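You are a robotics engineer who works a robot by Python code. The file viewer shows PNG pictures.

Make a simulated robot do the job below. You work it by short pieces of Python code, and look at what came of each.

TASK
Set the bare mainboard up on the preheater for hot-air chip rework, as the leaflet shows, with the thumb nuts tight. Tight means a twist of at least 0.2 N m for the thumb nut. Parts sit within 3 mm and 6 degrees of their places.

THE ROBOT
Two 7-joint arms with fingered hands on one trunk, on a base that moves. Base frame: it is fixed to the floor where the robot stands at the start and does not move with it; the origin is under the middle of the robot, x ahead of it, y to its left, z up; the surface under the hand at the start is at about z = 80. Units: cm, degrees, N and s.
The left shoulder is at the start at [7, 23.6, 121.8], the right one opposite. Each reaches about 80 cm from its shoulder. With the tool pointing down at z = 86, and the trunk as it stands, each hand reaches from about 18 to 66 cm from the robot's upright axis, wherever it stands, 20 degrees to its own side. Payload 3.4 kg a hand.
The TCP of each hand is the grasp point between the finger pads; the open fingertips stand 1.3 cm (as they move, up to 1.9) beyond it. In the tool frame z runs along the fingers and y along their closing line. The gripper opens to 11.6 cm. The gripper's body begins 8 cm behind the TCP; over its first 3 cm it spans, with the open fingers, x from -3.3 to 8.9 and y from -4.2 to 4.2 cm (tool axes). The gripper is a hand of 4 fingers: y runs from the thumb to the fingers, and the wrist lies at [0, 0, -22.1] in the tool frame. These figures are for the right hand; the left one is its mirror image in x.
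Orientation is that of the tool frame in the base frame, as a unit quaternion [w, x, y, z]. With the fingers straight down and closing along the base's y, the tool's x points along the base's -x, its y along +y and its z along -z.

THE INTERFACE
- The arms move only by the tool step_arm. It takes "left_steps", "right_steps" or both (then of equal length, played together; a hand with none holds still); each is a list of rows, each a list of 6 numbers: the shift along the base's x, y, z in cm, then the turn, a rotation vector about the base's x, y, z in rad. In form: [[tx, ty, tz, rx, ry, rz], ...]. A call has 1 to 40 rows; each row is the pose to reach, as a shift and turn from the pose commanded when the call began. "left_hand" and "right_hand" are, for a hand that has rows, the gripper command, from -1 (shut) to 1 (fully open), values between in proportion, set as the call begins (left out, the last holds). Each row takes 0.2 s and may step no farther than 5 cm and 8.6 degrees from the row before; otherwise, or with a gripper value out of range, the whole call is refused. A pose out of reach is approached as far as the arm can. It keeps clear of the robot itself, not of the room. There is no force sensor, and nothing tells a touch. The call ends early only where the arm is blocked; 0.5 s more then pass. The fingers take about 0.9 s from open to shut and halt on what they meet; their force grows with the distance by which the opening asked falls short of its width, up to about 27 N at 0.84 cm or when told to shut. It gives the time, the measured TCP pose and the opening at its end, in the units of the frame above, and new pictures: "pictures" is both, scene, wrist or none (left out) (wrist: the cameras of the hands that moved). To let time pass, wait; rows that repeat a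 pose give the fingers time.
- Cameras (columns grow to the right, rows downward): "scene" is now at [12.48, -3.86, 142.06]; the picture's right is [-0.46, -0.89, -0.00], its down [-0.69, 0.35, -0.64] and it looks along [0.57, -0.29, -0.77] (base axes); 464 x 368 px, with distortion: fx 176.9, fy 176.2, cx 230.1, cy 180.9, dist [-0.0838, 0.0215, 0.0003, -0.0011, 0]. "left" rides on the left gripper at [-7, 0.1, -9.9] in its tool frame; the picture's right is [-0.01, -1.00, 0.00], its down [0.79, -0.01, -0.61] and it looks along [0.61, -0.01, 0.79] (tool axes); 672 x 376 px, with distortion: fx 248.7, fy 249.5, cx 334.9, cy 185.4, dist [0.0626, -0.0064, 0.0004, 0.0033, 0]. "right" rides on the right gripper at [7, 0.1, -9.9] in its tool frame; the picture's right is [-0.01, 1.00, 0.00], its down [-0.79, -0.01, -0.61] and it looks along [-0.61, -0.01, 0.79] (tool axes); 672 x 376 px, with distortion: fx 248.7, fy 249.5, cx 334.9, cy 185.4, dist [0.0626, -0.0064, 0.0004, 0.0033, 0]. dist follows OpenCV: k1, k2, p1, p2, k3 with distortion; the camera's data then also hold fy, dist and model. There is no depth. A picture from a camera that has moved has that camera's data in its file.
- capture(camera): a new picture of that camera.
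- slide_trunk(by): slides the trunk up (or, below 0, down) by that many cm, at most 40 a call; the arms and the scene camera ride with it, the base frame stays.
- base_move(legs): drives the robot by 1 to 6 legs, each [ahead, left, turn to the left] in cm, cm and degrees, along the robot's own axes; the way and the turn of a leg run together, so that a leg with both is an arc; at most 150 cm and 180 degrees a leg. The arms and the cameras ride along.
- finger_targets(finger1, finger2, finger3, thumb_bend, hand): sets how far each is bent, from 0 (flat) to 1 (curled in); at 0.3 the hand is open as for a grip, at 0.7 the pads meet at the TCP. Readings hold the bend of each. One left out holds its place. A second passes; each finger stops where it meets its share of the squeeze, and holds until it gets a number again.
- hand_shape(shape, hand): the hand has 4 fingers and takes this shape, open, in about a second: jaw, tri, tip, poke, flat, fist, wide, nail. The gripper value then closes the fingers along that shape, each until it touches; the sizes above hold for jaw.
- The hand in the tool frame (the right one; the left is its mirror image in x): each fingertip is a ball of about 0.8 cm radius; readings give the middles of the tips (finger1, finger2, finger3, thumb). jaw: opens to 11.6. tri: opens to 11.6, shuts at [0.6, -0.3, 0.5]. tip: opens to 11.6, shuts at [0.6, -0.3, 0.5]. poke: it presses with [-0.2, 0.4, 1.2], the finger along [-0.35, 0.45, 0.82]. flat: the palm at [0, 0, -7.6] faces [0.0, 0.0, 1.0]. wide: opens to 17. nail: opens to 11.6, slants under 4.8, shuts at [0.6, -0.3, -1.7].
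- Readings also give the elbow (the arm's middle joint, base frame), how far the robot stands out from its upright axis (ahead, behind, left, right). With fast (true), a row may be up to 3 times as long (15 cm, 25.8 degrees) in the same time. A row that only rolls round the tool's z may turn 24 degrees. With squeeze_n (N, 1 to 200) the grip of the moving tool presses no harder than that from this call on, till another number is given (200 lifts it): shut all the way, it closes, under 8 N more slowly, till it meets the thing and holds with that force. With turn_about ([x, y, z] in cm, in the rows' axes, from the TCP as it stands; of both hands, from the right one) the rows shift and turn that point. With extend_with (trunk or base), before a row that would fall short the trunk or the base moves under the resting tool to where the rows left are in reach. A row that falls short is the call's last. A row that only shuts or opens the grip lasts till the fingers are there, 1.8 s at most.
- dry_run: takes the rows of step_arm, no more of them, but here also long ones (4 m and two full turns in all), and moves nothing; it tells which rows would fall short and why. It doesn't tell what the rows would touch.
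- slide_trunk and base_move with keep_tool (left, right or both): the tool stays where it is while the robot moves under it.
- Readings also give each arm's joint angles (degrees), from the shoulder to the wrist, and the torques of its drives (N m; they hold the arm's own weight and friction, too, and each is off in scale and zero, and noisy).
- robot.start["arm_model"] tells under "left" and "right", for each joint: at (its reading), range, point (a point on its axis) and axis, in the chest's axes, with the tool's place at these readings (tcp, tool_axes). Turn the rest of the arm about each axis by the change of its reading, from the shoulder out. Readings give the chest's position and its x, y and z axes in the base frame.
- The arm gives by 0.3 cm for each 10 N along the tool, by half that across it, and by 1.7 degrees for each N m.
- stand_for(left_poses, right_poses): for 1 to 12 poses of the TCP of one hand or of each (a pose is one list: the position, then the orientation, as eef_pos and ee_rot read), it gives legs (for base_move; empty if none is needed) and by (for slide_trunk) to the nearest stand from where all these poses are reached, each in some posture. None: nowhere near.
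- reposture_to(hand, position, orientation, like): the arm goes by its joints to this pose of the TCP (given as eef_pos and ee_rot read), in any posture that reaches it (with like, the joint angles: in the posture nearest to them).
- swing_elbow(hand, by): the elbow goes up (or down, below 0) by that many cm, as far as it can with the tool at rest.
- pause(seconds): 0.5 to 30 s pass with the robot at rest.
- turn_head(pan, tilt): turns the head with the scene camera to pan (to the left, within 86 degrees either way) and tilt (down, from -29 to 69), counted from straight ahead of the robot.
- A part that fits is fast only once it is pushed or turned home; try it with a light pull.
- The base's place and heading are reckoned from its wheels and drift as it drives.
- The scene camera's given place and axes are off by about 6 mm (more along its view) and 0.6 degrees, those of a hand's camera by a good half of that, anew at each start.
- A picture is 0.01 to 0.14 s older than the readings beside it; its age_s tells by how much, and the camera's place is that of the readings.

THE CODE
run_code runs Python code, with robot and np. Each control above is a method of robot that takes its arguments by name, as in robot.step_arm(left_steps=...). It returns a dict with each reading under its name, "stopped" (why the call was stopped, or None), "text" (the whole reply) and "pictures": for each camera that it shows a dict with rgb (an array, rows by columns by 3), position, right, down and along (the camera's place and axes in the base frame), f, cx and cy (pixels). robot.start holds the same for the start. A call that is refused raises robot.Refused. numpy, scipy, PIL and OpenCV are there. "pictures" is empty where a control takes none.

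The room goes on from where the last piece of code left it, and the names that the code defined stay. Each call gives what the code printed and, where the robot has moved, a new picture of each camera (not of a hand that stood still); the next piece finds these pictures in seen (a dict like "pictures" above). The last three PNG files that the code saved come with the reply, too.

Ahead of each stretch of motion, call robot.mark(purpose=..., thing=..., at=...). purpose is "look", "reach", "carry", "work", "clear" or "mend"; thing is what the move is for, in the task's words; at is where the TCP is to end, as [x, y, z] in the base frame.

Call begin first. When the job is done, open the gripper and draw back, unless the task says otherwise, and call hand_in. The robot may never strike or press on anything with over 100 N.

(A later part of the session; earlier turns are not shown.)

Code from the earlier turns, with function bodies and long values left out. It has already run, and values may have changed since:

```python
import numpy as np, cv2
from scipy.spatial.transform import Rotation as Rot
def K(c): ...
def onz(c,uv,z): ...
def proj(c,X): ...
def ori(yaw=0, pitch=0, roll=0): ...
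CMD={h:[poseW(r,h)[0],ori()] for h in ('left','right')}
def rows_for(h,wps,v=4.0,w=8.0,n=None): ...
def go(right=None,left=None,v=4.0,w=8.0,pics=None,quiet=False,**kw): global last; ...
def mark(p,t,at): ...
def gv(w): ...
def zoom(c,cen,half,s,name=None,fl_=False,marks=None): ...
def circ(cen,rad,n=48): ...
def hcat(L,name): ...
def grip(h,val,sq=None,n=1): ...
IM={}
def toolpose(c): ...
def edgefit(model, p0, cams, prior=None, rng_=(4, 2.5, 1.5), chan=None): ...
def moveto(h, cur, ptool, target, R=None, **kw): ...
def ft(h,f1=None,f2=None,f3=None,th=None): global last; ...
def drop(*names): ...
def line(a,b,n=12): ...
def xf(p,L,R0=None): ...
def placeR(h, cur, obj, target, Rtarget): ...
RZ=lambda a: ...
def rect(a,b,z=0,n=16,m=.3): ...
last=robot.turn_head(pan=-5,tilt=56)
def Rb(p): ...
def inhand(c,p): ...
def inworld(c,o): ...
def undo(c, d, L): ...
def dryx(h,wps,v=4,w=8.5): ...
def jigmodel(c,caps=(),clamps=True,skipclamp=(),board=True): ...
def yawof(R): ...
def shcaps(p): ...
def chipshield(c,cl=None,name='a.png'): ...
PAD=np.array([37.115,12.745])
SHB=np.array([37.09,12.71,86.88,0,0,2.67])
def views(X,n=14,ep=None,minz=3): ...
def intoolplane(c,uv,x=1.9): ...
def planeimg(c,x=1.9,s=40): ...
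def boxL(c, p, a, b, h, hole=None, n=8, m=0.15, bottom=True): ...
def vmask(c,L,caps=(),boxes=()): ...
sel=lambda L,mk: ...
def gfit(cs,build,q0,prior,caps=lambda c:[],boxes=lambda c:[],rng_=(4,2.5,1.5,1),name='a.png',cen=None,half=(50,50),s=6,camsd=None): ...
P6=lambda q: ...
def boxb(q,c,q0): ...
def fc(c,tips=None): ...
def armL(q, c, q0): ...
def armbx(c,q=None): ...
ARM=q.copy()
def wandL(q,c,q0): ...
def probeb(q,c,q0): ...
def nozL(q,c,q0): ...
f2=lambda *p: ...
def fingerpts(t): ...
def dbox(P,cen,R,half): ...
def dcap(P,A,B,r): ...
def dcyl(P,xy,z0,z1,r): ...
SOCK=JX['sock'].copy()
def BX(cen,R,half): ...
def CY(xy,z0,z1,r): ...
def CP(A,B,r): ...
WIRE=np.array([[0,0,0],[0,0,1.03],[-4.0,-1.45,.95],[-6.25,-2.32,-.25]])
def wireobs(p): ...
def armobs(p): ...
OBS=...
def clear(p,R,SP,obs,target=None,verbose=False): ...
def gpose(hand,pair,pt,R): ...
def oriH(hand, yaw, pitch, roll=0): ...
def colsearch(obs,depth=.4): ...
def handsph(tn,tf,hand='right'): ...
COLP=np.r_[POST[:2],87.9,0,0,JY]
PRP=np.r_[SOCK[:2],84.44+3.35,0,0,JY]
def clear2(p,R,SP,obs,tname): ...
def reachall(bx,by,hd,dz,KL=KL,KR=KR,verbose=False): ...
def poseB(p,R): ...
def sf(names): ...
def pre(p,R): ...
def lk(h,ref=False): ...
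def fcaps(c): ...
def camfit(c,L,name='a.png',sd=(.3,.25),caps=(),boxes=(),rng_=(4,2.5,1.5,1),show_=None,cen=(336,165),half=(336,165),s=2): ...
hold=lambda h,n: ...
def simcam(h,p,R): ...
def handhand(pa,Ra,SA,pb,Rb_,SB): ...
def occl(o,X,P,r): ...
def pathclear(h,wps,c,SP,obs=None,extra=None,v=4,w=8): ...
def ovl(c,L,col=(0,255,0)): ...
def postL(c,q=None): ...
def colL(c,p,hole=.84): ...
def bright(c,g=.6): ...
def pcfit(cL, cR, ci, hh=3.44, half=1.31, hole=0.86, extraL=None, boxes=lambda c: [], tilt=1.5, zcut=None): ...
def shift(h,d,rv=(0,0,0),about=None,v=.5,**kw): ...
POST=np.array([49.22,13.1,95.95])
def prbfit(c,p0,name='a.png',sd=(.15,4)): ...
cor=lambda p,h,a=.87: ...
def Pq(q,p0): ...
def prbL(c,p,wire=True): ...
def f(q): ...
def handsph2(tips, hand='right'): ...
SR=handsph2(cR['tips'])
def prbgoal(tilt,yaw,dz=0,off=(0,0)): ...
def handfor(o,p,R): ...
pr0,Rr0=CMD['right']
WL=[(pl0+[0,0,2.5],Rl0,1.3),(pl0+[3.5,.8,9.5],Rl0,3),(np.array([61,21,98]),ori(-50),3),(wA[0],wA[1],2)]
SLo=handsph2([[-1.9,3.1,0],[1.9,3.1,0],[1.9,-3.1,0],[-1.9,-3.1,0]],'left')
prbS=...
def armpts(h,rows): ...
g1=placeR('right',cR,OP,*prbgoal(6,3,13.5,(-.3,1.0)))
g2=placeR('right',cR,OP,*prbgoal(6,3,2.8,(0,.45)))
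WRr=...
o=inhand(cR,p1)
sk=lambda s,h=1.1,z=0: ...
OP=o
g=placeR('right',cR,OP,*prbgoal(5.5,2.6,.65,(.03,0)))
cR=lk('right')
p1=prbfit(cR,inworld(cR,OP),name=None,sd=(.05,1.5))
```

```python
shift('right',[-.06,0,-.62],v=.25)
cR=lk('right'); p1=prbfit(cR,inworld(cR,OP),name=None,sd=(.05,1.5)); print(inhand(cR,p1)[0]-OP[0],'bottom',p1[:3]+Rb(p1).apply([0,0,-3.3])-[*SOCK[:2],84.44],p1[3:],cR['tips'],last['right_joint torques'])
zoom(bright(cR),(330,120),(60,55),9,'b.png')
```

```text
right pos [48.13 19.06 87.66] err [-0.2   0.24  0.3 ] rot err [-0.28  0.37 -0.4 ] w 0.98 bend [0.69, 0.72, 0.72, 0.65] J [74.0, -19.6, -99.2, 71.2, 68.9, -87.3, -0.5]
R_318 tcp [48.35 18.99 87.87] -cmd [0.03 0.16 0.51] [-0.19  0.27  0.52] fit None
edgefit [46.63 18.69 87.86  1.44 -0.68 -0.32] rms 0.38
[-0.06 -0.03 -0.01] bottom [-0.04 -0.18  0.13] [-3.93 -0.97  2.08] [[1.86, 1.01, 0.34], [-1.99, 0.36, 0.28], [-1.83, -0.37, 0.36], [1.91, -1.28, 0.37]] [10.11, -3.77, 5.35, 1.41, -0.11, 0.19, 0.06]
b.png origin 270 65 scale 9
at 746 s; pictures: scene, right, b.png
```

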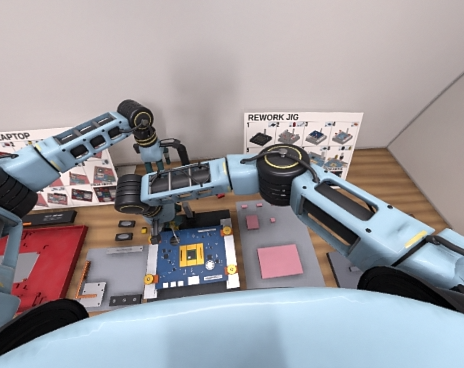

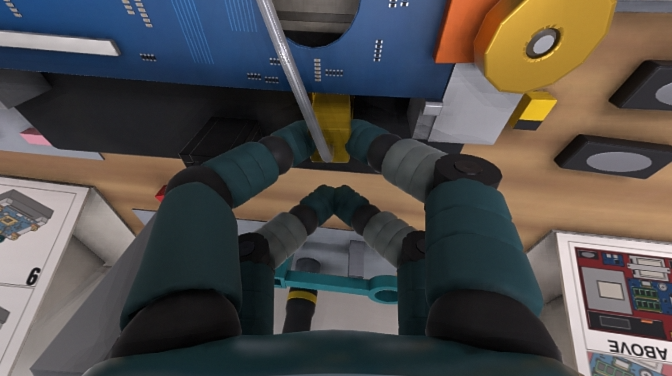

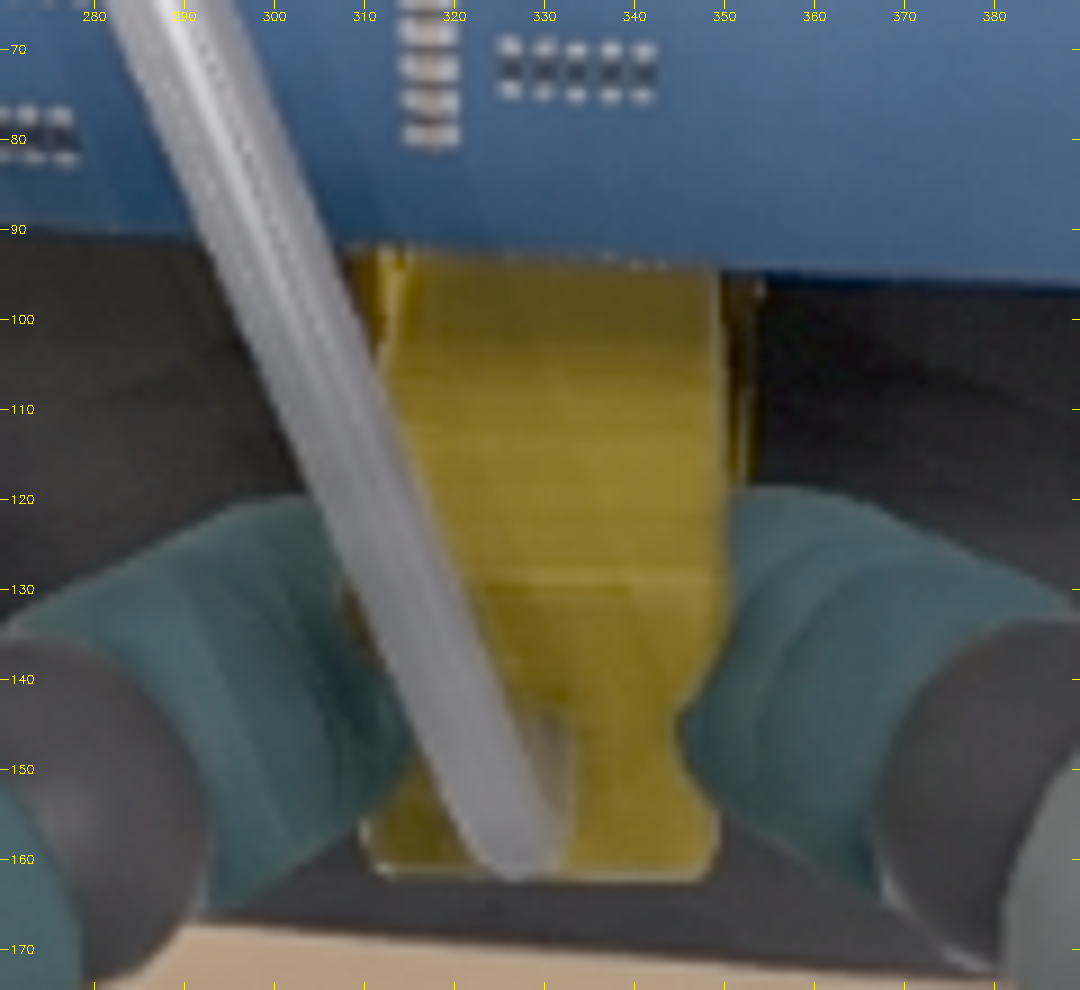

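```python
mark('clear','probe',[48.5,20.5,100])
ft('right',f1=.60,th=.59)
cR=lk('right'); print(last['right_joint torques'])
qq=gfit([cR],lambda q,c,q0: xf(P6(q),boxL(c,P6(q0),.87,.87,2.3,None,n=8,m=.2,bottom=False)),[46.65,18.5,87.75,2.2],[.3,.3,.1,3],caps=lambda c:[(PRP[:3]+RZ(2.2).apply(WIRE[i])-[0,.15,0],PRP[:3]+RZ(2.2).apply(WIRE[i+1])-[0,.15,0],.3) for i in range(3)],name='a.png',half=(60,60),s=8)
```

```text
None [[1.92, 2.25, 0.41], [-1.99, 0.36, 0.28], [-1.83, -0.37, 0.36], [1.86, -2.42, 0.46]] [0.61, 0.72, 0.72, 0.59] 3.03
R_319 tcp [48.48 19.09 87.76] -cmd [0.16 0.27 0.41] [-0.18  0.29  0.5 ] fit None
[10.93, -3.15, 5.35, 1.3, -0.12, -0.07, 0.02]
edgefit [46.66 18.58 87.92  0.84] rms 0.45
at 747 s; pictures: scene, right, a.png
```

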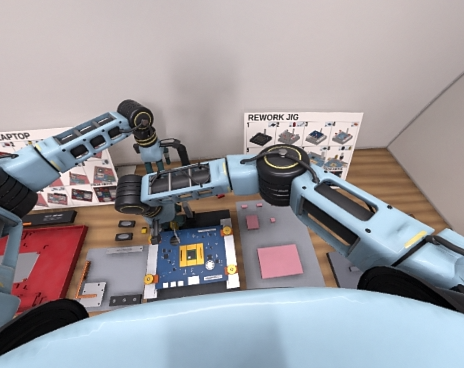

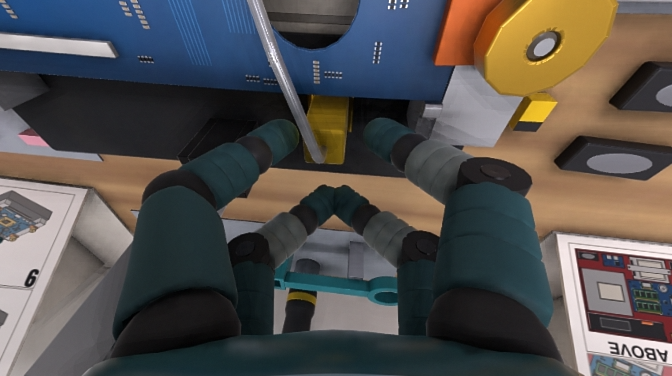

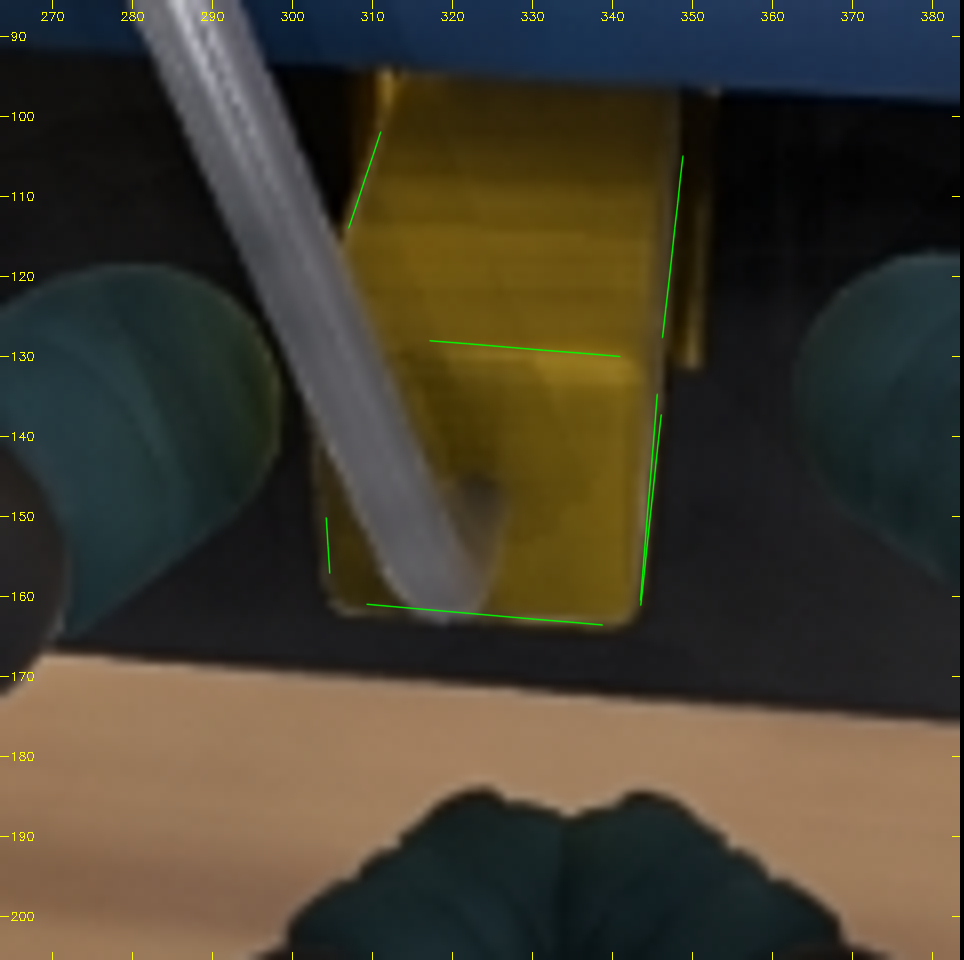

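```python
OBS['probe']=BX(PRP[:3]+[0,0,-1.67],Rb(PRP),[.89,.89,1.67]); OBS['wire']=wireobs(PRP)
cL=lk('left')
def armTop(bh=.7):
    ln,Ro,Ri=12.2,2.19,1.46; t=np.linspace(-2.7,2.7,40)
    return [np.c_[ln+Ro*np.cos(t),Ro*np.sin(t),np.zeros(40)],circ([ln,0,0],Ri,40),line([1.6,bh,0],[ln-Ro-.15,bh,0],30),line([1.6,-bh,0],[ln-Ro-.15,-bh,0],30)]
def split(L,mk):
    out=[]
    for l,k in zip(L,mk):
        idx=np.where(k)[0]
        for g in np.split(idx,np.where(np.diff(idx)>1)[0]+1):
            if len(g)>=3: out.append(l[g])
    return out
def rigidfit(cs,p0,Lf,sd,name='a.png',caps=fcaps,boxes=lambda c:[],piv=(0,0,0),rng_=(4,2.5,1.5,1),cen=None,half=(90,110),s=4,camsd=None):
    # 6-dof fit of a part; piv: point of the part that the position prior holds for
    piv=np.array(piv,float); M={}
    for c in cs: L=Lf(c); M[c['name']]=split(L,vmask(c,xf(p0,L),caps(c),boxes(c)))
    def P(q): R=Rot.from_rotvec(np.radians(q[3:6]))*Rb(p0); return np.r_[q[:3]-R.apply(piv),np.degrees(R.as_rotvec())]
    def m(q,c):
        L=xf(P(q),M[c['name']]); return undo(c,np.r_[q[6:9],0,0,0],L) if camsd and c is not cs[0] else L
    q=edgefit(m,np.r_[p0[:3]+Rb(p0).apply(piv),0,0,0,[0,0,0] if camsd else []],cs,prior=np.r_[sd,[camsd]*3 if camsd else []],rng_=rng_)
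    if name: hcat([zoom(bright(c,.8),proj(c,q[:3])[0] if cen is None else cen,half,s,None,marks=ovl(c,m(q,c))) for c in cs],name)
    return P(q)
AP=rigidfit([cL],P6(ARM[:4]),lambda c:armTop(),[.3,.3,.03,.05,.05,1.5],piv=(9.1,0,0),cen=(320,100),half=(80,100),s=5)
print(AP,toolpose(cL)[0],cL['tips'])
```

```text
L_320 tcp [65.94 22.85 92.14] -cmd [ 0.14  0.42 -0.34] [0.12 0.38 1.15] fit None
edgefit [66.63 22.29 85.57  0.    0.   -0.58] rms 0.23
[66.55 13.19 85.57  0.    0.   89.52] [65.94 22.85 92.14] [[-1.84, 3.18, 0.52], [1.87, 3.06, 0.53], [1.95, -3.16, 0.48], [-1.97, -3.14, 0.5]]
at 747 s; pictures: a.png
```

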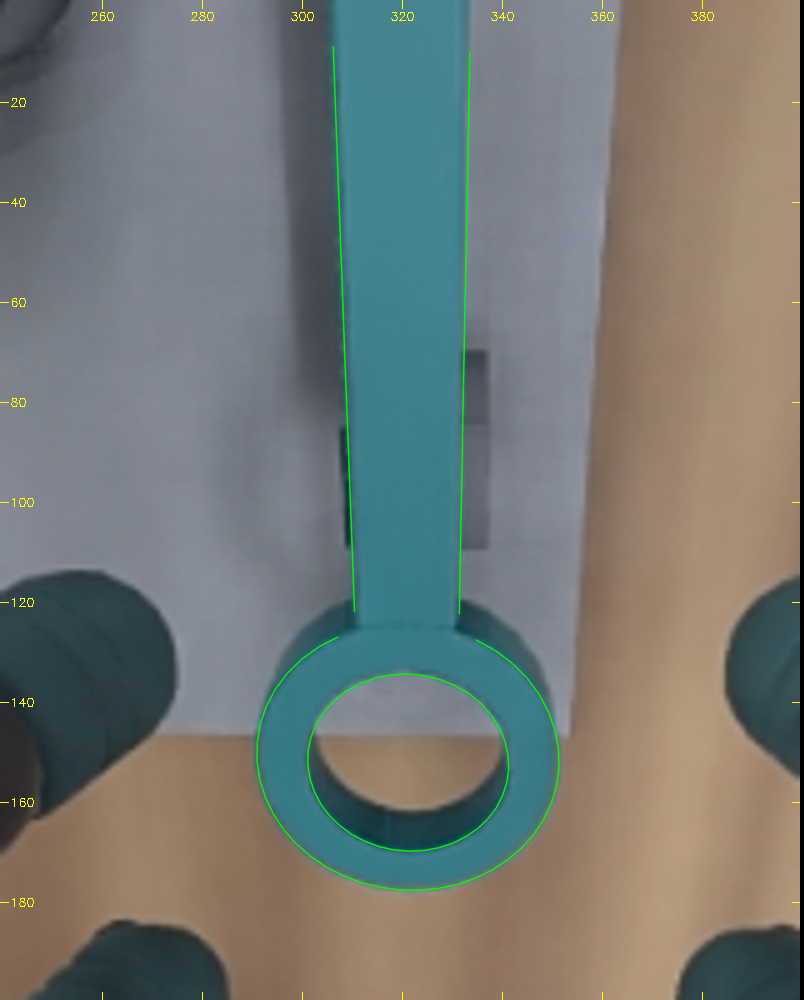

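```python
print(onz(cL,[[337,84.5],[337,109.3],[307.5,85],[308.5,109]],84.35))
ARM[10]=.67
RA=ori(AP[5]-180); TA=AP[:3]+Rb(AP).apply([9.05,0,-.55+.47]); print(TA)
clear(TA,RA,SLo,{k:v for k,v in OBS.items()},verbose=True); print()
SLc=handsph2([[-1.9,1.2,0],[1.9,2.45,0],[1.9,-2.45,0],[-1.9,-1.2,0]],'left')
clear(TA,RA,SLc,{k:v for k,v in OBS.items() if k!='arm'},verbose=True)
pLs=[np.array([49.22,13.1,z])+RZ(2.2).apply([-9.05,0,0]) for z in (102.3,98,93.2)]; RC2=ori(2.2)
SLf=np.r_[SLc,[[-9.05+a,b,z,.7,0] for a in(-.6,.6) for b in(-.6,.6) for z in(.6,2,3.4,4.7)]]
XV=np.array([[49.22+a,13.1-b,z] for a in(-1.3,1.3) for b in (-1.3,1.3) for z in (94.5,96.5,100)])
SRw=handsph2([[1.9,3.3,0],[-1.9,3.3,0],[-1.9,-3.3,0],[1.9,-3.3,0]]); SRo=SRw[(SRw[:,4]!=4)&(SRw[:,4]!=5)]
PLw=pLs[0]+RC2.apply(SLc[:,:3]); rs=np.random.RandomState(0); res=[]; RN=oriH('right',55,20,0)
for i in range(14000):
    yaw=rs.uniform(10,110); pit=rs.uniform(0,35); ro=rs.uniform(-12,12); pos=np.array([rs.uniform(46,64),rs.uniform(-3,12),rs.uniform(92,106)])
    R=oriH('right',yaw,pit,ro); c=simcam('right',pos,R); uv=proj(c,XV)
    if uv[:,0].max()>660 or uv[:,1].min()<8 or uv[:,1].max()>322 or uv[:,0].min()<15: continue
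    if occl(c['position'],XV,pos+R.apply(SRo[:,:3]),SRo[:,3])<0.05 or occl(c['position'],XV,PLw,SLc[:,3])<0: continue
    hh=min(handhand(pos,R,SRw,p,RC2,SLf) for p in pLs)
    if hh<2.3 or clear(pos,R,SRw,{k:OBS[k] for k in('post','wand','leafR')})[0]<2.3: continue
    d=np.array([49.22,13.1,95.7])-c['position']; e=np.cross(d,[0,0,1]); e/=np.linalg.norm(e)
    a=proj(c,np.array([49.22,13.1,95.7])+np.array([0*e,.1*e,[0,0,.1]])); ex=a[1]-a[0]; ez=a[2]-a[0]; ez/=np.linalg.norm(ez); rx=abs(ex[0]*ez[1]-ex[1]*ez[0])*10
    res.append((round(float(rx),1),round(np.degrees(np.arctan2(d[1],d[0]))),round(np.degrees((R*RN.inv()).magnitude())),round(yaw),round(pit),round(ro),pos.round(1).tolist(),c['position'].round(1).tolist(),float(hh),a[0].round().tolist()))
for lo,hi in ((50,80),(80,100),(100,120),(120,170)):
    print(lo,hi); [print('  ',r_) for r_ in sorted([r_ for r_ in res if lo<=r_[1]<hi],key=lambda x:-x[0])[:4]]
```

```text
[[65.59 21.   84.35]
 [65.55 22.63 84.35]
 [67.52 21.06 84.35]
 [67.53 22.64 84.35]]
[66.63 22.24 85.49]
   wand 1.37 [-2.9  5.7 -4.4  1. ]
   arm 0.24 [ 1.9 -3.1  0.5 12. ]
   block 1.51 [-1.9 -3.1  0.5 11. ]

   wand 1.51 [-2.9  4.9 -4.   1. ]
   block 0.3 [-1.9 -1.2  0.5 11. ]
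50 80
   (25.9, 78, 34, 20, 15, 6, [54.8, 4.5, 99.9], [46.5, 0.4, 107.5], 2.32, [515.0, 73.0])
   (25.7, 65, 37, 23, 32, -7, [52.3, 0.0, 103.7], [41.7, -3.1, 108.3], 4.25, [572.0, 81.0])
   (24.1, 69, 33, 27, 30, -8, [53.1, 0.2, 105.3], [42.9, -3.5, 110.3], 4.62, [563.0, 68.0])
   (22.1, 68, 33, 24, 31, -2, [52.5, 0.7, 104.7], [42.4, -3.4, 109.6], 4.24, [534.0, 64.0])
80 100
   (27.2, 93, 15, 49, 30, -8, [58.2, 3.4, 104.7], [50.0, -3.9, 109.7], 5.24, [579.0, 61.0])
   (27.1, 91, 17, 43, 18, -8, [57.4, 5.5, 103.4], [49.4, 0.0, 110.5], 3.04, [552.0, 70.0])
   (25.5, 88, 23, 30, 25, 6, [56.9, 0.5, 101.7], [48.5, -5.6, 107.6], 7.36, [569.0, 67.0])
   (24.6, 97, 17, 42, 33, 6, [59.2, 0.1, 102.0], [51.7, -8.2, 106.4], 9.3, [578.0, 72.0])
100 120
   (28.2, 116, 8, 61, 16, 1, [58.7, 10.8, 100.6], [54.3, 2.6, 108.1], 2.45, [519.0, 61.0])
   (27.7, 115, 21, 72, 35, -2, [60.1, 9.0, 102.5], [56.1, -1.5, 106.6], 4.71, [554.0, 61.0])
   (27.0, 111, 11, 52, 21, 11, [59.1, 8.2, 99.4], [54.5, -0.8, 105.8], 4.44, [527.0, 67.0])
   (25.8, 118, 13, 55, 12, 11, [59.4, 9.1, 98.7], [55.9, 0.8, 106.6], 4.1, [526.0, 76.0])
120 170
   (25.4, 129, 17, 68, 15, 7, [60.5, 11.1, 101.1], [58.1, 2.1, 108.6], 4.91, [524.0, 58.0])
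   (23.1, 124, 17, 65, 7, -6, [61.1, 9.0, 104.0], [56.6, 2.2, 112.8], 5.09, [554.0, 79.0])
   (22.9, 128, 20, 55, 1, 7, [60.3, 9.2, 100.0], [57.2, 2.7, 109.5], 5.0, [527.0, 67.0])
   (22.8, 134, 20, 62, 1, 2, [60.5, 11.0, 101.6], [57.4, 4.7, 111.2], 4.56, [521.0, 57.0])
at 747 s; pictures: none, as the robot has not moved
```

```python
cR=IM['R_319']; SRn=handsph2(cR['tips']); pr0,Rr0=CMD['right']
WRr=[(pr0+[.15,.05,2.4],Rr0,.8),(pr0+[.3,1.0,12.5],Rr0,3.4)]
pathclear('right',WRr,cR,SRn)
w1=moveto('left',cL,np.zeros(3),TA+[0,0,1.9],RA); pathclear('left',[(*w1,.9)],cL,SLo)
mark('reach','teal arm',TA)
go(left=[(*w1,.9)],right=WRr)
cL=lk('left'); cR=lk('right')
AP=rigidfit([cL],AP,lambda c:armTop(.67),[.3,.3,.1,.05,.05,1.5],piv=(9.1,0,0),cen=(330,110),half=(90,110),s=4)
print(AP,inhand(cL,AP)[0],yawof(toolpose(cL)[1]))
```

```text
right 7 [(0.43, 'probe', 11), (0.52, 'post', 2), (0.53, 'post', 2), (0.54, 'post', 2), (1.55, 'post', 2), (2.77, 'post', 11), (4.44, 'post', 11)]
left 6 [(1.95, 'wand', 1), (1.81, 'wand', 1), (1.67, 'wand', 1), (1.54, 'wand', 1), (1.4, 'wand', 1), (0.85, 'arm', 12)]
right pos [ 48.45  20.08 100.58] err [-0.17  0.25  0.72] rot err [-0.07  0.41 -0.16] w 3.08 bend [0.6, 0.72, 0.72, 0.6] J [85.6, -20.8, -85.8, 73.5, 76.5, -99.8, -1.3]
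left pos [66.46 22.   87.34] err [-0.02  0.18 -0.39] rot err [0.27 0.54 0.5 ] w 4.61 bend [0.54, 0.54, 0.54, 0.54] J [72.9, 37.1, -87.1, 79.5, -102.4, 80.4, -137.1]
L_321 tcp [66.6  22.17 87.51] -cmd [ 0.12  0.35 -0.22] [0.28 0.34 1.32] fit None
R_322 tcp [ 48.71  20.14 100.71] -cmd [0.09 0.32 0.86] [-0.07  0.45  0.48] fit None
edgefit [66.61 22.31 85.66 -0.   -0.    0.13] rms 0.28
[66.55 13.21 85.66 -0.   -0.   89.65] [-8.97 -0.    1.82] -90.31384970797258
at 749 s; pictures: scene, right, left, a.png
```

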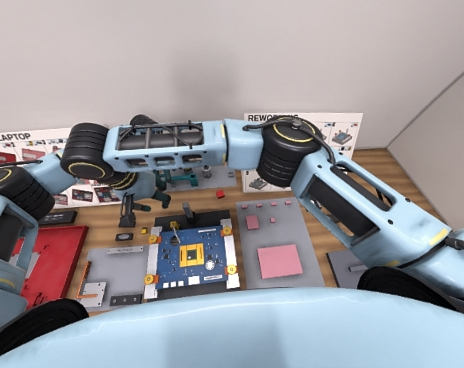

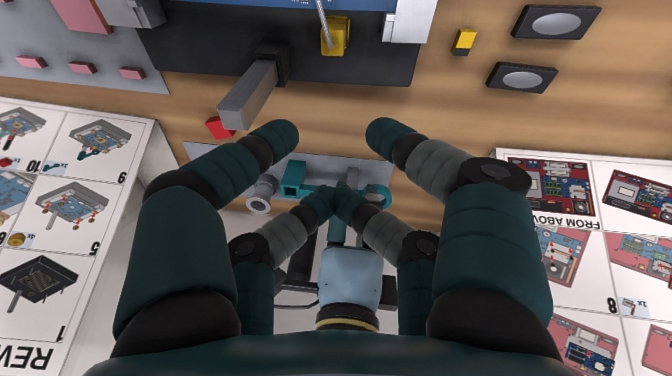

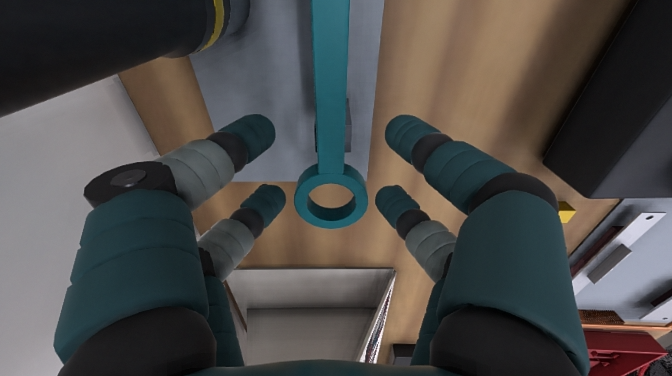

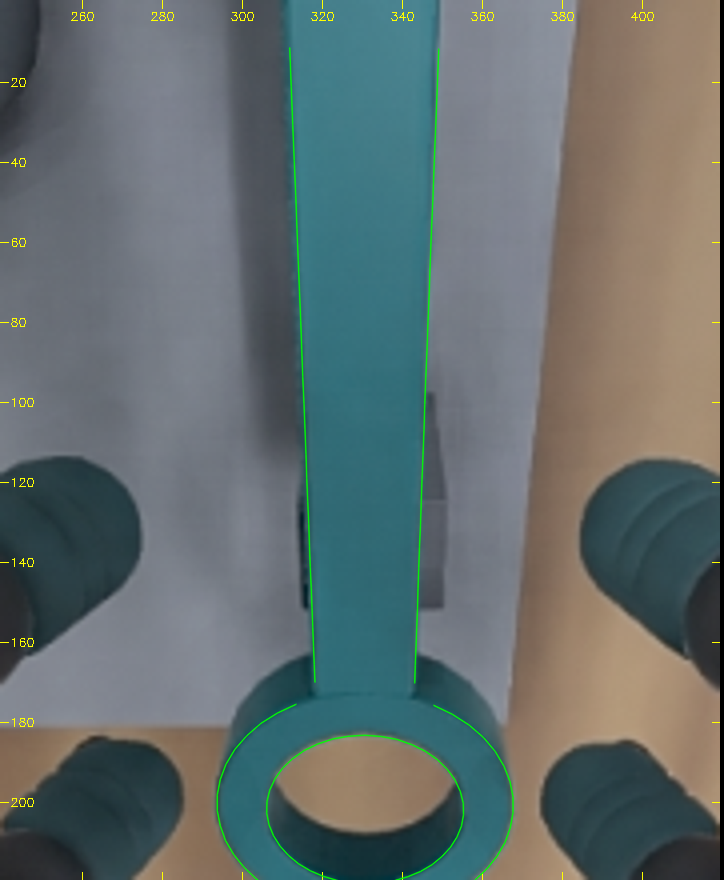

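```python
RV=oriH('right',46,24,-5); PV=np.array([57.8,4.0,103.8]); c=simcam('right',PV,RV); print(proj(c,XV).round().tolist(),occl(c['position'],XV,PV+RV.apply(SRo[:,:3]),SRo[:,3]),[handhand(PV,RV,SRw,p,RC2,SLf) for p in pLs])
pr0,Rr0=CMD['right']; wv=moveto('right',cR,np.zeros(3),PV,RV)
WRr=[(np.array([50.5,13,102.5]),Rot.from_rotvec((wv[1]*Rr0.inv()).as_rotvec()*.35)*Rr0,3),(*wv,3)]
pathclear('right',WRr,cR,SRw)
pl0,Rl0=CMD['left']; WL=[(pl0+[0,0.03,-1.88],Rl0,.4)]
a=rows_for('left',WL); b=rows_for('right',WRr); n=max(len(a),len(b)); a+=[a[-1]]*(n-len(a)); b+=[b[-1]]*(n-len(b))
A=armpts('left',a); B=armpts('right',b); print([float(np.linalg.norm(x[:,None]-y[None],axis=2).min().round(1)) for x,y in zip(A,B)])
go(left=WL,right=WRr,right_hand=gv(5.0),squeeze_n=200)
cL=lk('left')
AP=rigidfit([cL],AP,lambda c:armTop(.67),[.3,.3,.1,.05,.05,1.5],piv=(9.1,0,0),cen=(330,130),half=(90,130),s=4)
OA0=inhand(cL,AP); print(AP,OA0[0],last['left_joint torques'],cL['tips'])
```

```text
[[584.0, 56.0], [598.0, 79.0], [628.0, 127.0], [576.0, 25.0], [591.0, 48.0], [623.0, 97.0], [529.0, 83.0], [538.0, 105.0], [557.0, 149.0], [517.0, 58.0], [526.0, 80.0], [545.0, 126.0]] 0.24704024845615197 [np.float64(5.53), np.float64(4.67), np.float64(5.29)]
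right 7 [(4.06, 'post', 11), (4.86, 'post', 11), (5.59, 'post', 11), (5.25, 'post', 11), (5.64, 'post', 11), (7.27, 'post', 11), (9, None)]
[15.0, 16.5, 18.0, 18.0, 18.3, 19.0, 20.2]
right pos [ 57.54   3.83 103.64] err [-0.18  0.15  0.7 ] rot err [-0.11  0.04 -0.18] w 5.0 bend [0.53, 0.53, 0.53, 0.53] J [85.5, 28.1, -83.2, 115.2, 68.5, -80.6, -47.7]
left pos [66.44 22.05 85.49] err [-0.04  0.19 -0.36] rot err [0.28 0.38 0.5 ] w 4.61 bend [0.54, 0.54, 0.54, 0.54] J [71.0, 36.3, -87.9, 77.6, -103.4, 77.9, -137.8]
L_323 tcp [66.63 22.33 85.61] -cmd [ 0.15  0.47 -0.24] [0.23 0.33 1.25] fit None
edgefit [66.66 22.4  85.67 -0.   -0.   -0.08] rms 0.3
[66.59 13.3  85.67 -0.    0.   89.56] [-9.03  0.02 -0.08] [12.0, 0.26, 5.25, 1.9, 0.01, -0.07, 0.21] [[-1.84, 3.18, 0.52], [1.87, 3.06, 0.53], [1.95, -3.16, 0.48], [-1.97, -3.14, 0.5]]
at 751 s; pictures: scene, right, left, a.png
```

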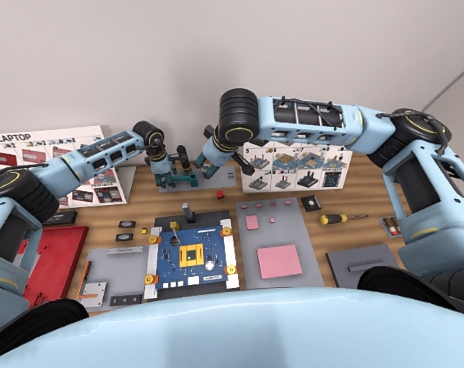

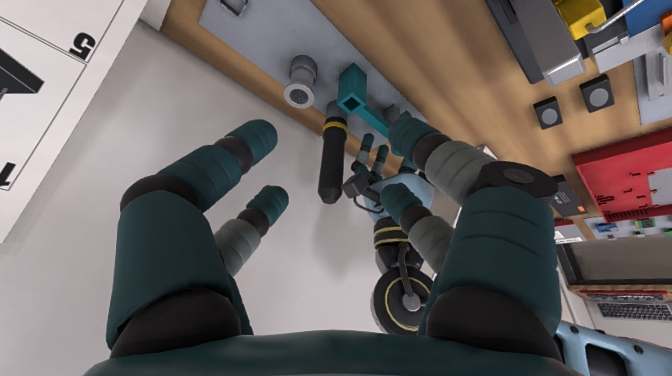

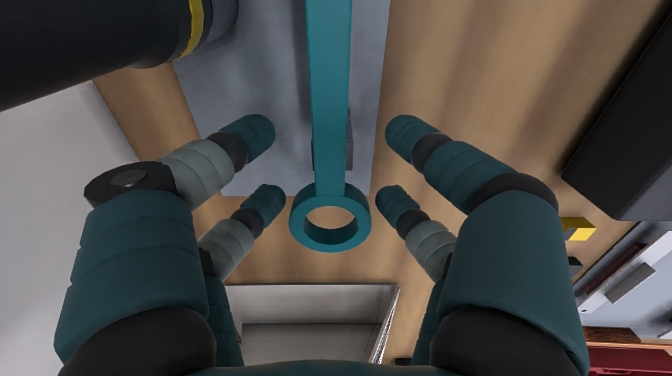

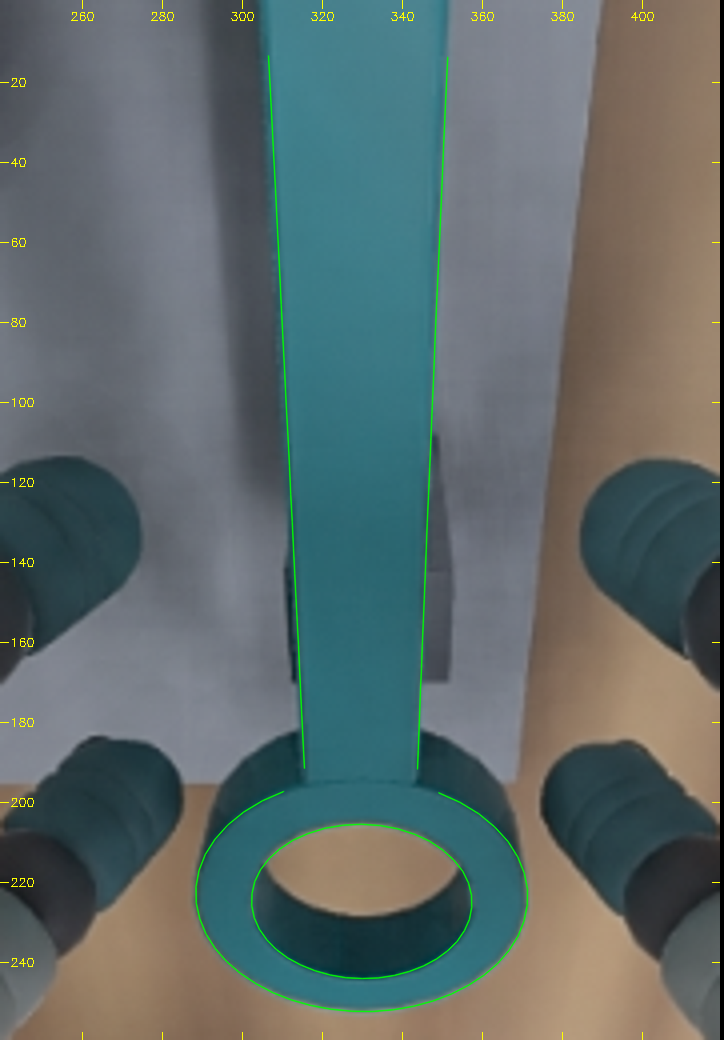

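```python
grip('left',-1,15,n=6)
cL=lk('left')
AP=rigidfit([cL],AP,lambda c:armTop(.67),[.3,.3,.1,1,1,1.5],piv=(9.1,0,0),cen=(330,130),half=(90,130),s=4)
OA=inhand(cL,AP); print(AP,OA[0],np.degrees((OA[1]*OA0[1].inv()).as_rotvec()),last['left_joint torques'],cL['tips'])
```

```text
left pos [66.45 22.05 85.45] err [-0.03  0.19 -0.4 ] rot err [0.43 0.55 0.5 ] w 1.53 bend [0.66, 0.6, 0.61, 0.67] J [71.0, 36.3, -87.9, 77.6, -103.5, 77.9, -137.8]
[[-1.91, 1.3, 0.52], [1.96, 2.3, 0.52], [1.96, -2.22, 0.41], [-1.84, -1.08, 0.4]]
L_324 tcp [66.53 22.38 85.52] -cmd [ 0.05  0.53 -0.33] [0.39 0.43 1.14] fit None
edgefit [66.63 22.52 85.65 -0.09  0.46  0.45] rms 0.29
[66.64 13.42 85.66  0.29  0.43 90.01] [-8.95  0.18 -0.19] [ 0.36 -0.25 -0.55] [13.11, 0.52, 5.47, 2.12, 0.07, 0.01, 0.23] [[-1.91, 1.3, 0.52], [1.96, 2.3, 0.52], [1.96, -2.22, 0.41], [-1.84, -1.08, 0.4]]
at 754 s; pictures: scene, left, a.png
```

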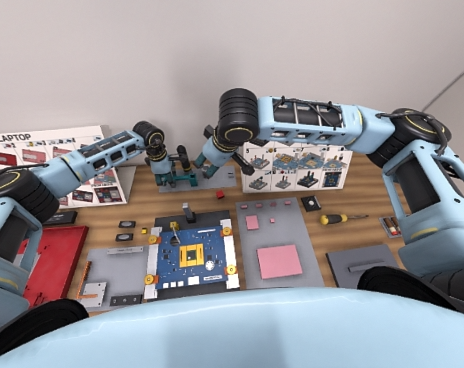

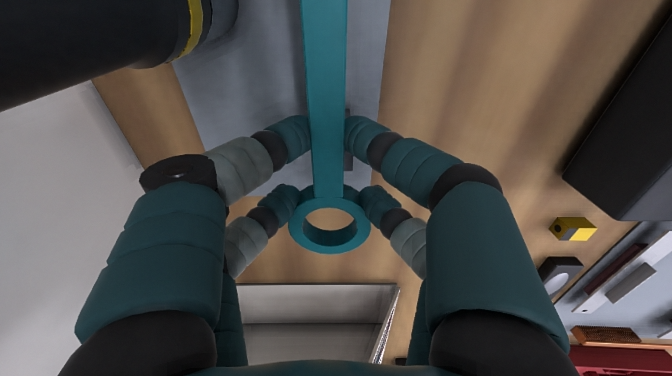

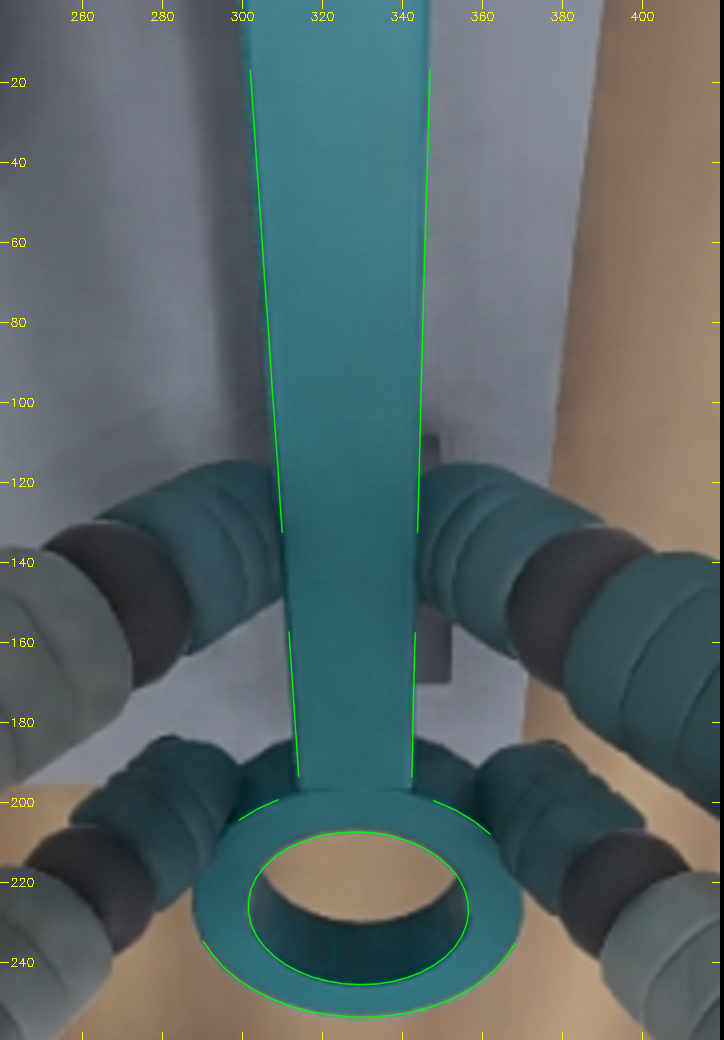

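```python
mark('carry','teal arm',[40.2,12.8,102.5])
shift('left',[-.1,0,2.2],v=.6)
cL=lk('left'); cR=lk('right')
def armAll(c,p=None):
    p=AP if p is None else p
    return armTop(.67)+(boxL(c,p,1.31,1.31,5.42,.84,n=10) if c['h']=='right' else [])
AP=inworld(cL,OA)
AP=rigidfit([cL],AP,lambda c:armTop(.67),[.3,.3,.15,1.5,1.5,1.5],piv=(9.1,0,0),cen=(330,130),half=(90,130),s=4)
o=inhand(cL,AP); print(AP,o[0],np.degrees((o[1]*OA[1].inv()).as_rotvec()),last['left_joint torques'],cL['tips'])
zoom(bright(cR),(360,120),(70,70),7,'b.png',marks=ovl(cR,xf(AP,armAll(cR))))
```

```text
left pos [66.29 22.28 87.7 ] err [-0.09  0.43 -0.35] rot err [0.44 0.39 0.5 ] w 1.53 bend [0.66, 0.6, 0.61, 0.67] J [72.9, 37.8, -87.0, 80.2, -102.5, 80.4, -137.2]
L_325 tcp [66.51 22.42 87.66] -cmd [ 0.13  0.57 -0.39] [0.4  0.35 1.32] fit None
R_326 tcp [ 58.08   3.87 103.66] -cmd [0.36 0.19 0.71] [-0.13  0.02  0.34] fit None
edgefit [66.61 22.56 87.8  -0.06  0.19  0.02] rms 0.29
[66.64 13.46 87.82  0.34  0.55 90.22] [-8.96  0.18 -0.21] [ 0.19 -0.06 -0.02] [13.21, 0.82, 5.88, 1.86, 0.14, 0.08, 0.21] [[-1.91, 1.3, 0.52], [1.96, 2.3, 0.52], [1.96, -2.22, 0.41], [-1.84, -1.08, 0.4]]
b.png origin 290 50 scale 7
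at 755 s; pictures: scene, left, a.png, b.png
```

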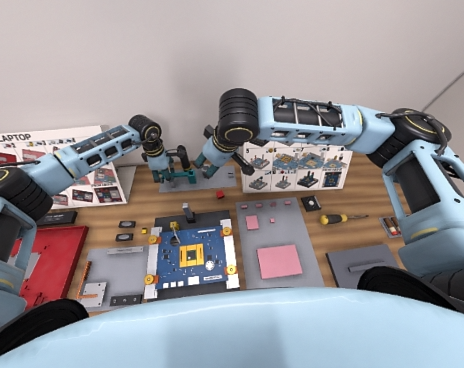

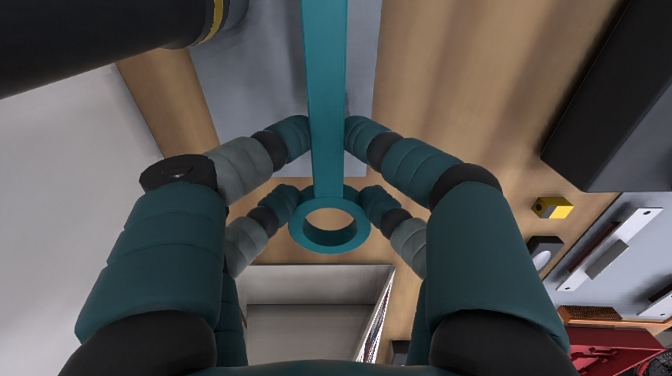

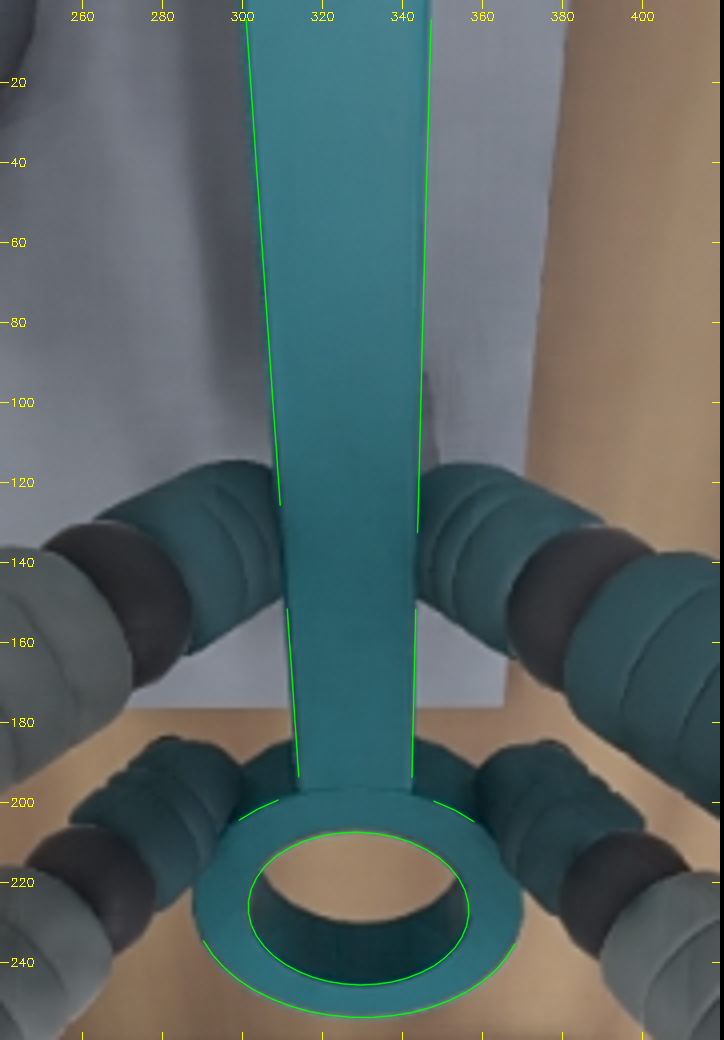

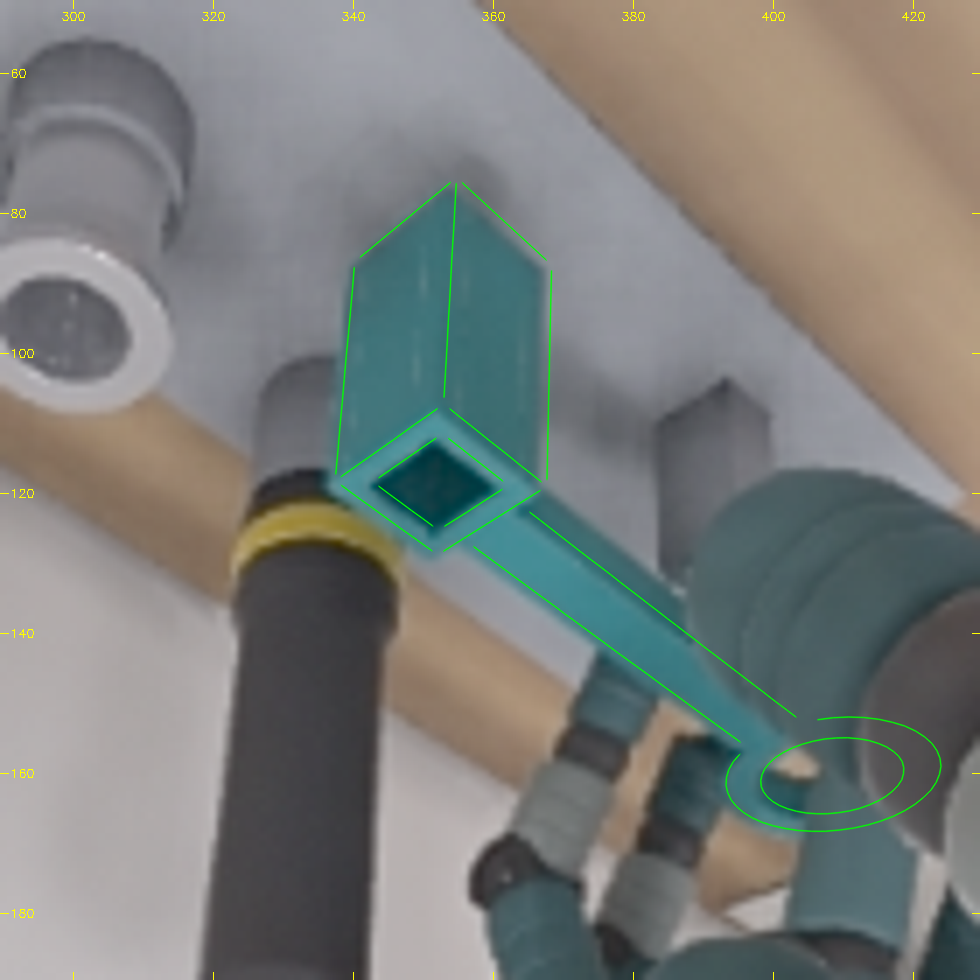

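```python
drop('sleeve2'); OBS.pop('arm',None)
# the arm stood upright when it was gripped: keep that tilt
Rup=Rot.from_euler('z',AP[5],degrees=True); Rt=toolpose(IM['L_324'])[1]; OA=(o[0],Rt.inv()*Rot.from_rotvec(np.radians([.1,.15,0]))*RZ(90.05))
AYAW=np.degrees(np.arctan2(*(np.r_[PAD[:2]]-POST[:2])[[1,0]])); print(AYAW)
wP=placeR('left',cL,OA,np.array([49.22,13.1,95.95+5.42+1.0]),RZ(182.2)); print(wP[0],yawof(wP[1]))
pl0,Rl0=CMD['left']
WL=[(pl0+[-1.5,1.6,8],Rl0,2.7),(np.array([55,24,101.5]),ori(-50),3),(wP[0]+[2.5,3.5,.6],ori(-7),3),(*wP,1.5)]
pathclear('left',WL,cL,SLf)
a=rows_for('left',WL); pR,RR=toolpose(cR); print([float(handhand(p,R,SLf,pR,RR,SRw)) for p,R in a])
A=armpts('left',a); B=armpts('right',[CMD['right']])[0]; print([float(np.linalg.norm(x[:,None]-B[None],axis=2).min().round(1)) for x in A])
dryx('left',WL+[(wP[0]-[0,0,9.2],wP[1])])
```

```text
-178.32018392821195
[ 40.14  12.09 102.57] 0.33847007525062517
left 19 [(2.15, 'wand', 1), (2.67, 'wand', 1), (3.35, 'wand', 1), (4.62, 'wand', 1), (5.43, 'wand', 0), (5.89, 'wand', 0), (6.39, 'wand', 0), (6.98, 'wand', 0), (7.68, 'wand', 0), (8.53, 'wand', 0), (8.56, 'post', 11), (7.1, 'post', 11), (5.81, 'post', 0), (4.32, 'post', 0), (2.87, 'post', 0), (1.78, 'post', 0), (1.27, 'post', 0), (1.06, 'post', 0), (0.87, 'post', 0)]
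[8.29, 8.02, 8.07, 8.25, 8.0, 7.98, 7.99, 7.88, 7.92, 8.18, 7.0, 5.99, 5.24, 4.87, 4.94, 5.54, 5.4, 5.46, 5.6]
[20.4, 20.6, 20.9, 21.1, 20.6, 20.3, 20.2, 20.3, 20.4, 20.5, 19.5, 18.8, 18.4, 18.3, 18.3, 18.4, 17.8, 17.4, 16.8]
21 every row is in reach
at 755 s; pictures: scene
```

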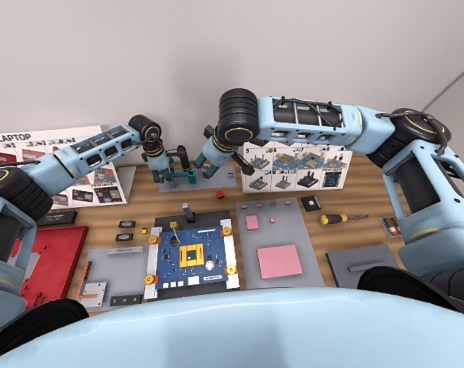

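```python
go(left=WL)
cL=lk('left'); cR=lk('right'); AP=inworld(cL,OA); print(AP,last['left_joint torques'],cL['tips'])
zoom(bright(cR),(570,85),(100,85),6,'b.png',marks=ovl(cR,xf(AP,armAll(cR)),(255,0,255))+ovl(cR,postL(cR)))
zoom(bright(cL),(336,165),(336,165),2,'c.png',marks=ovl(cL,xf(AP,armAll(cL)),(255,0,255))+ovl(cL,jigmodel(cL,shcaps(SHB))))
```

```text
left pos [ 39.92  12.58 102.21] err [-0.22  0.49 -0.36] rot err [-0.36  0.57  0.16] w 1.58 bend [0.67, 0.6, 0.61, 0.67] J [83.6, 42.2, -79.5, 141.9, -87.9, 97.5, 10.9]
L_327 tcp [ 40.31  12.37 102.22] -cmd [ 0.17  0.28 -0.35] [-0.31  0.39  1.06] fit None
R_328 tcp [ 58.07   3.87 103.66] -cmd [0.36 0.19 0.72] [-0.13  0.01  0.35] fit None
[  49.26   12.77  102.41    0.01    0.08 -178.07] [7.88, 0.57, 4.83, 0.86, -0.01, -0.04, 0.21] [[-1.88, 1.33, 0.43], [1.9, 2.21, 0.36], [1.9, -2.13, 0.38], [-1.84, -1.08, 0.4]]
b.png origin 470 0 scale 6
c.png origin 0 0 scale 2
at 759 s; pictures: scene, left, b.png, c.png
```

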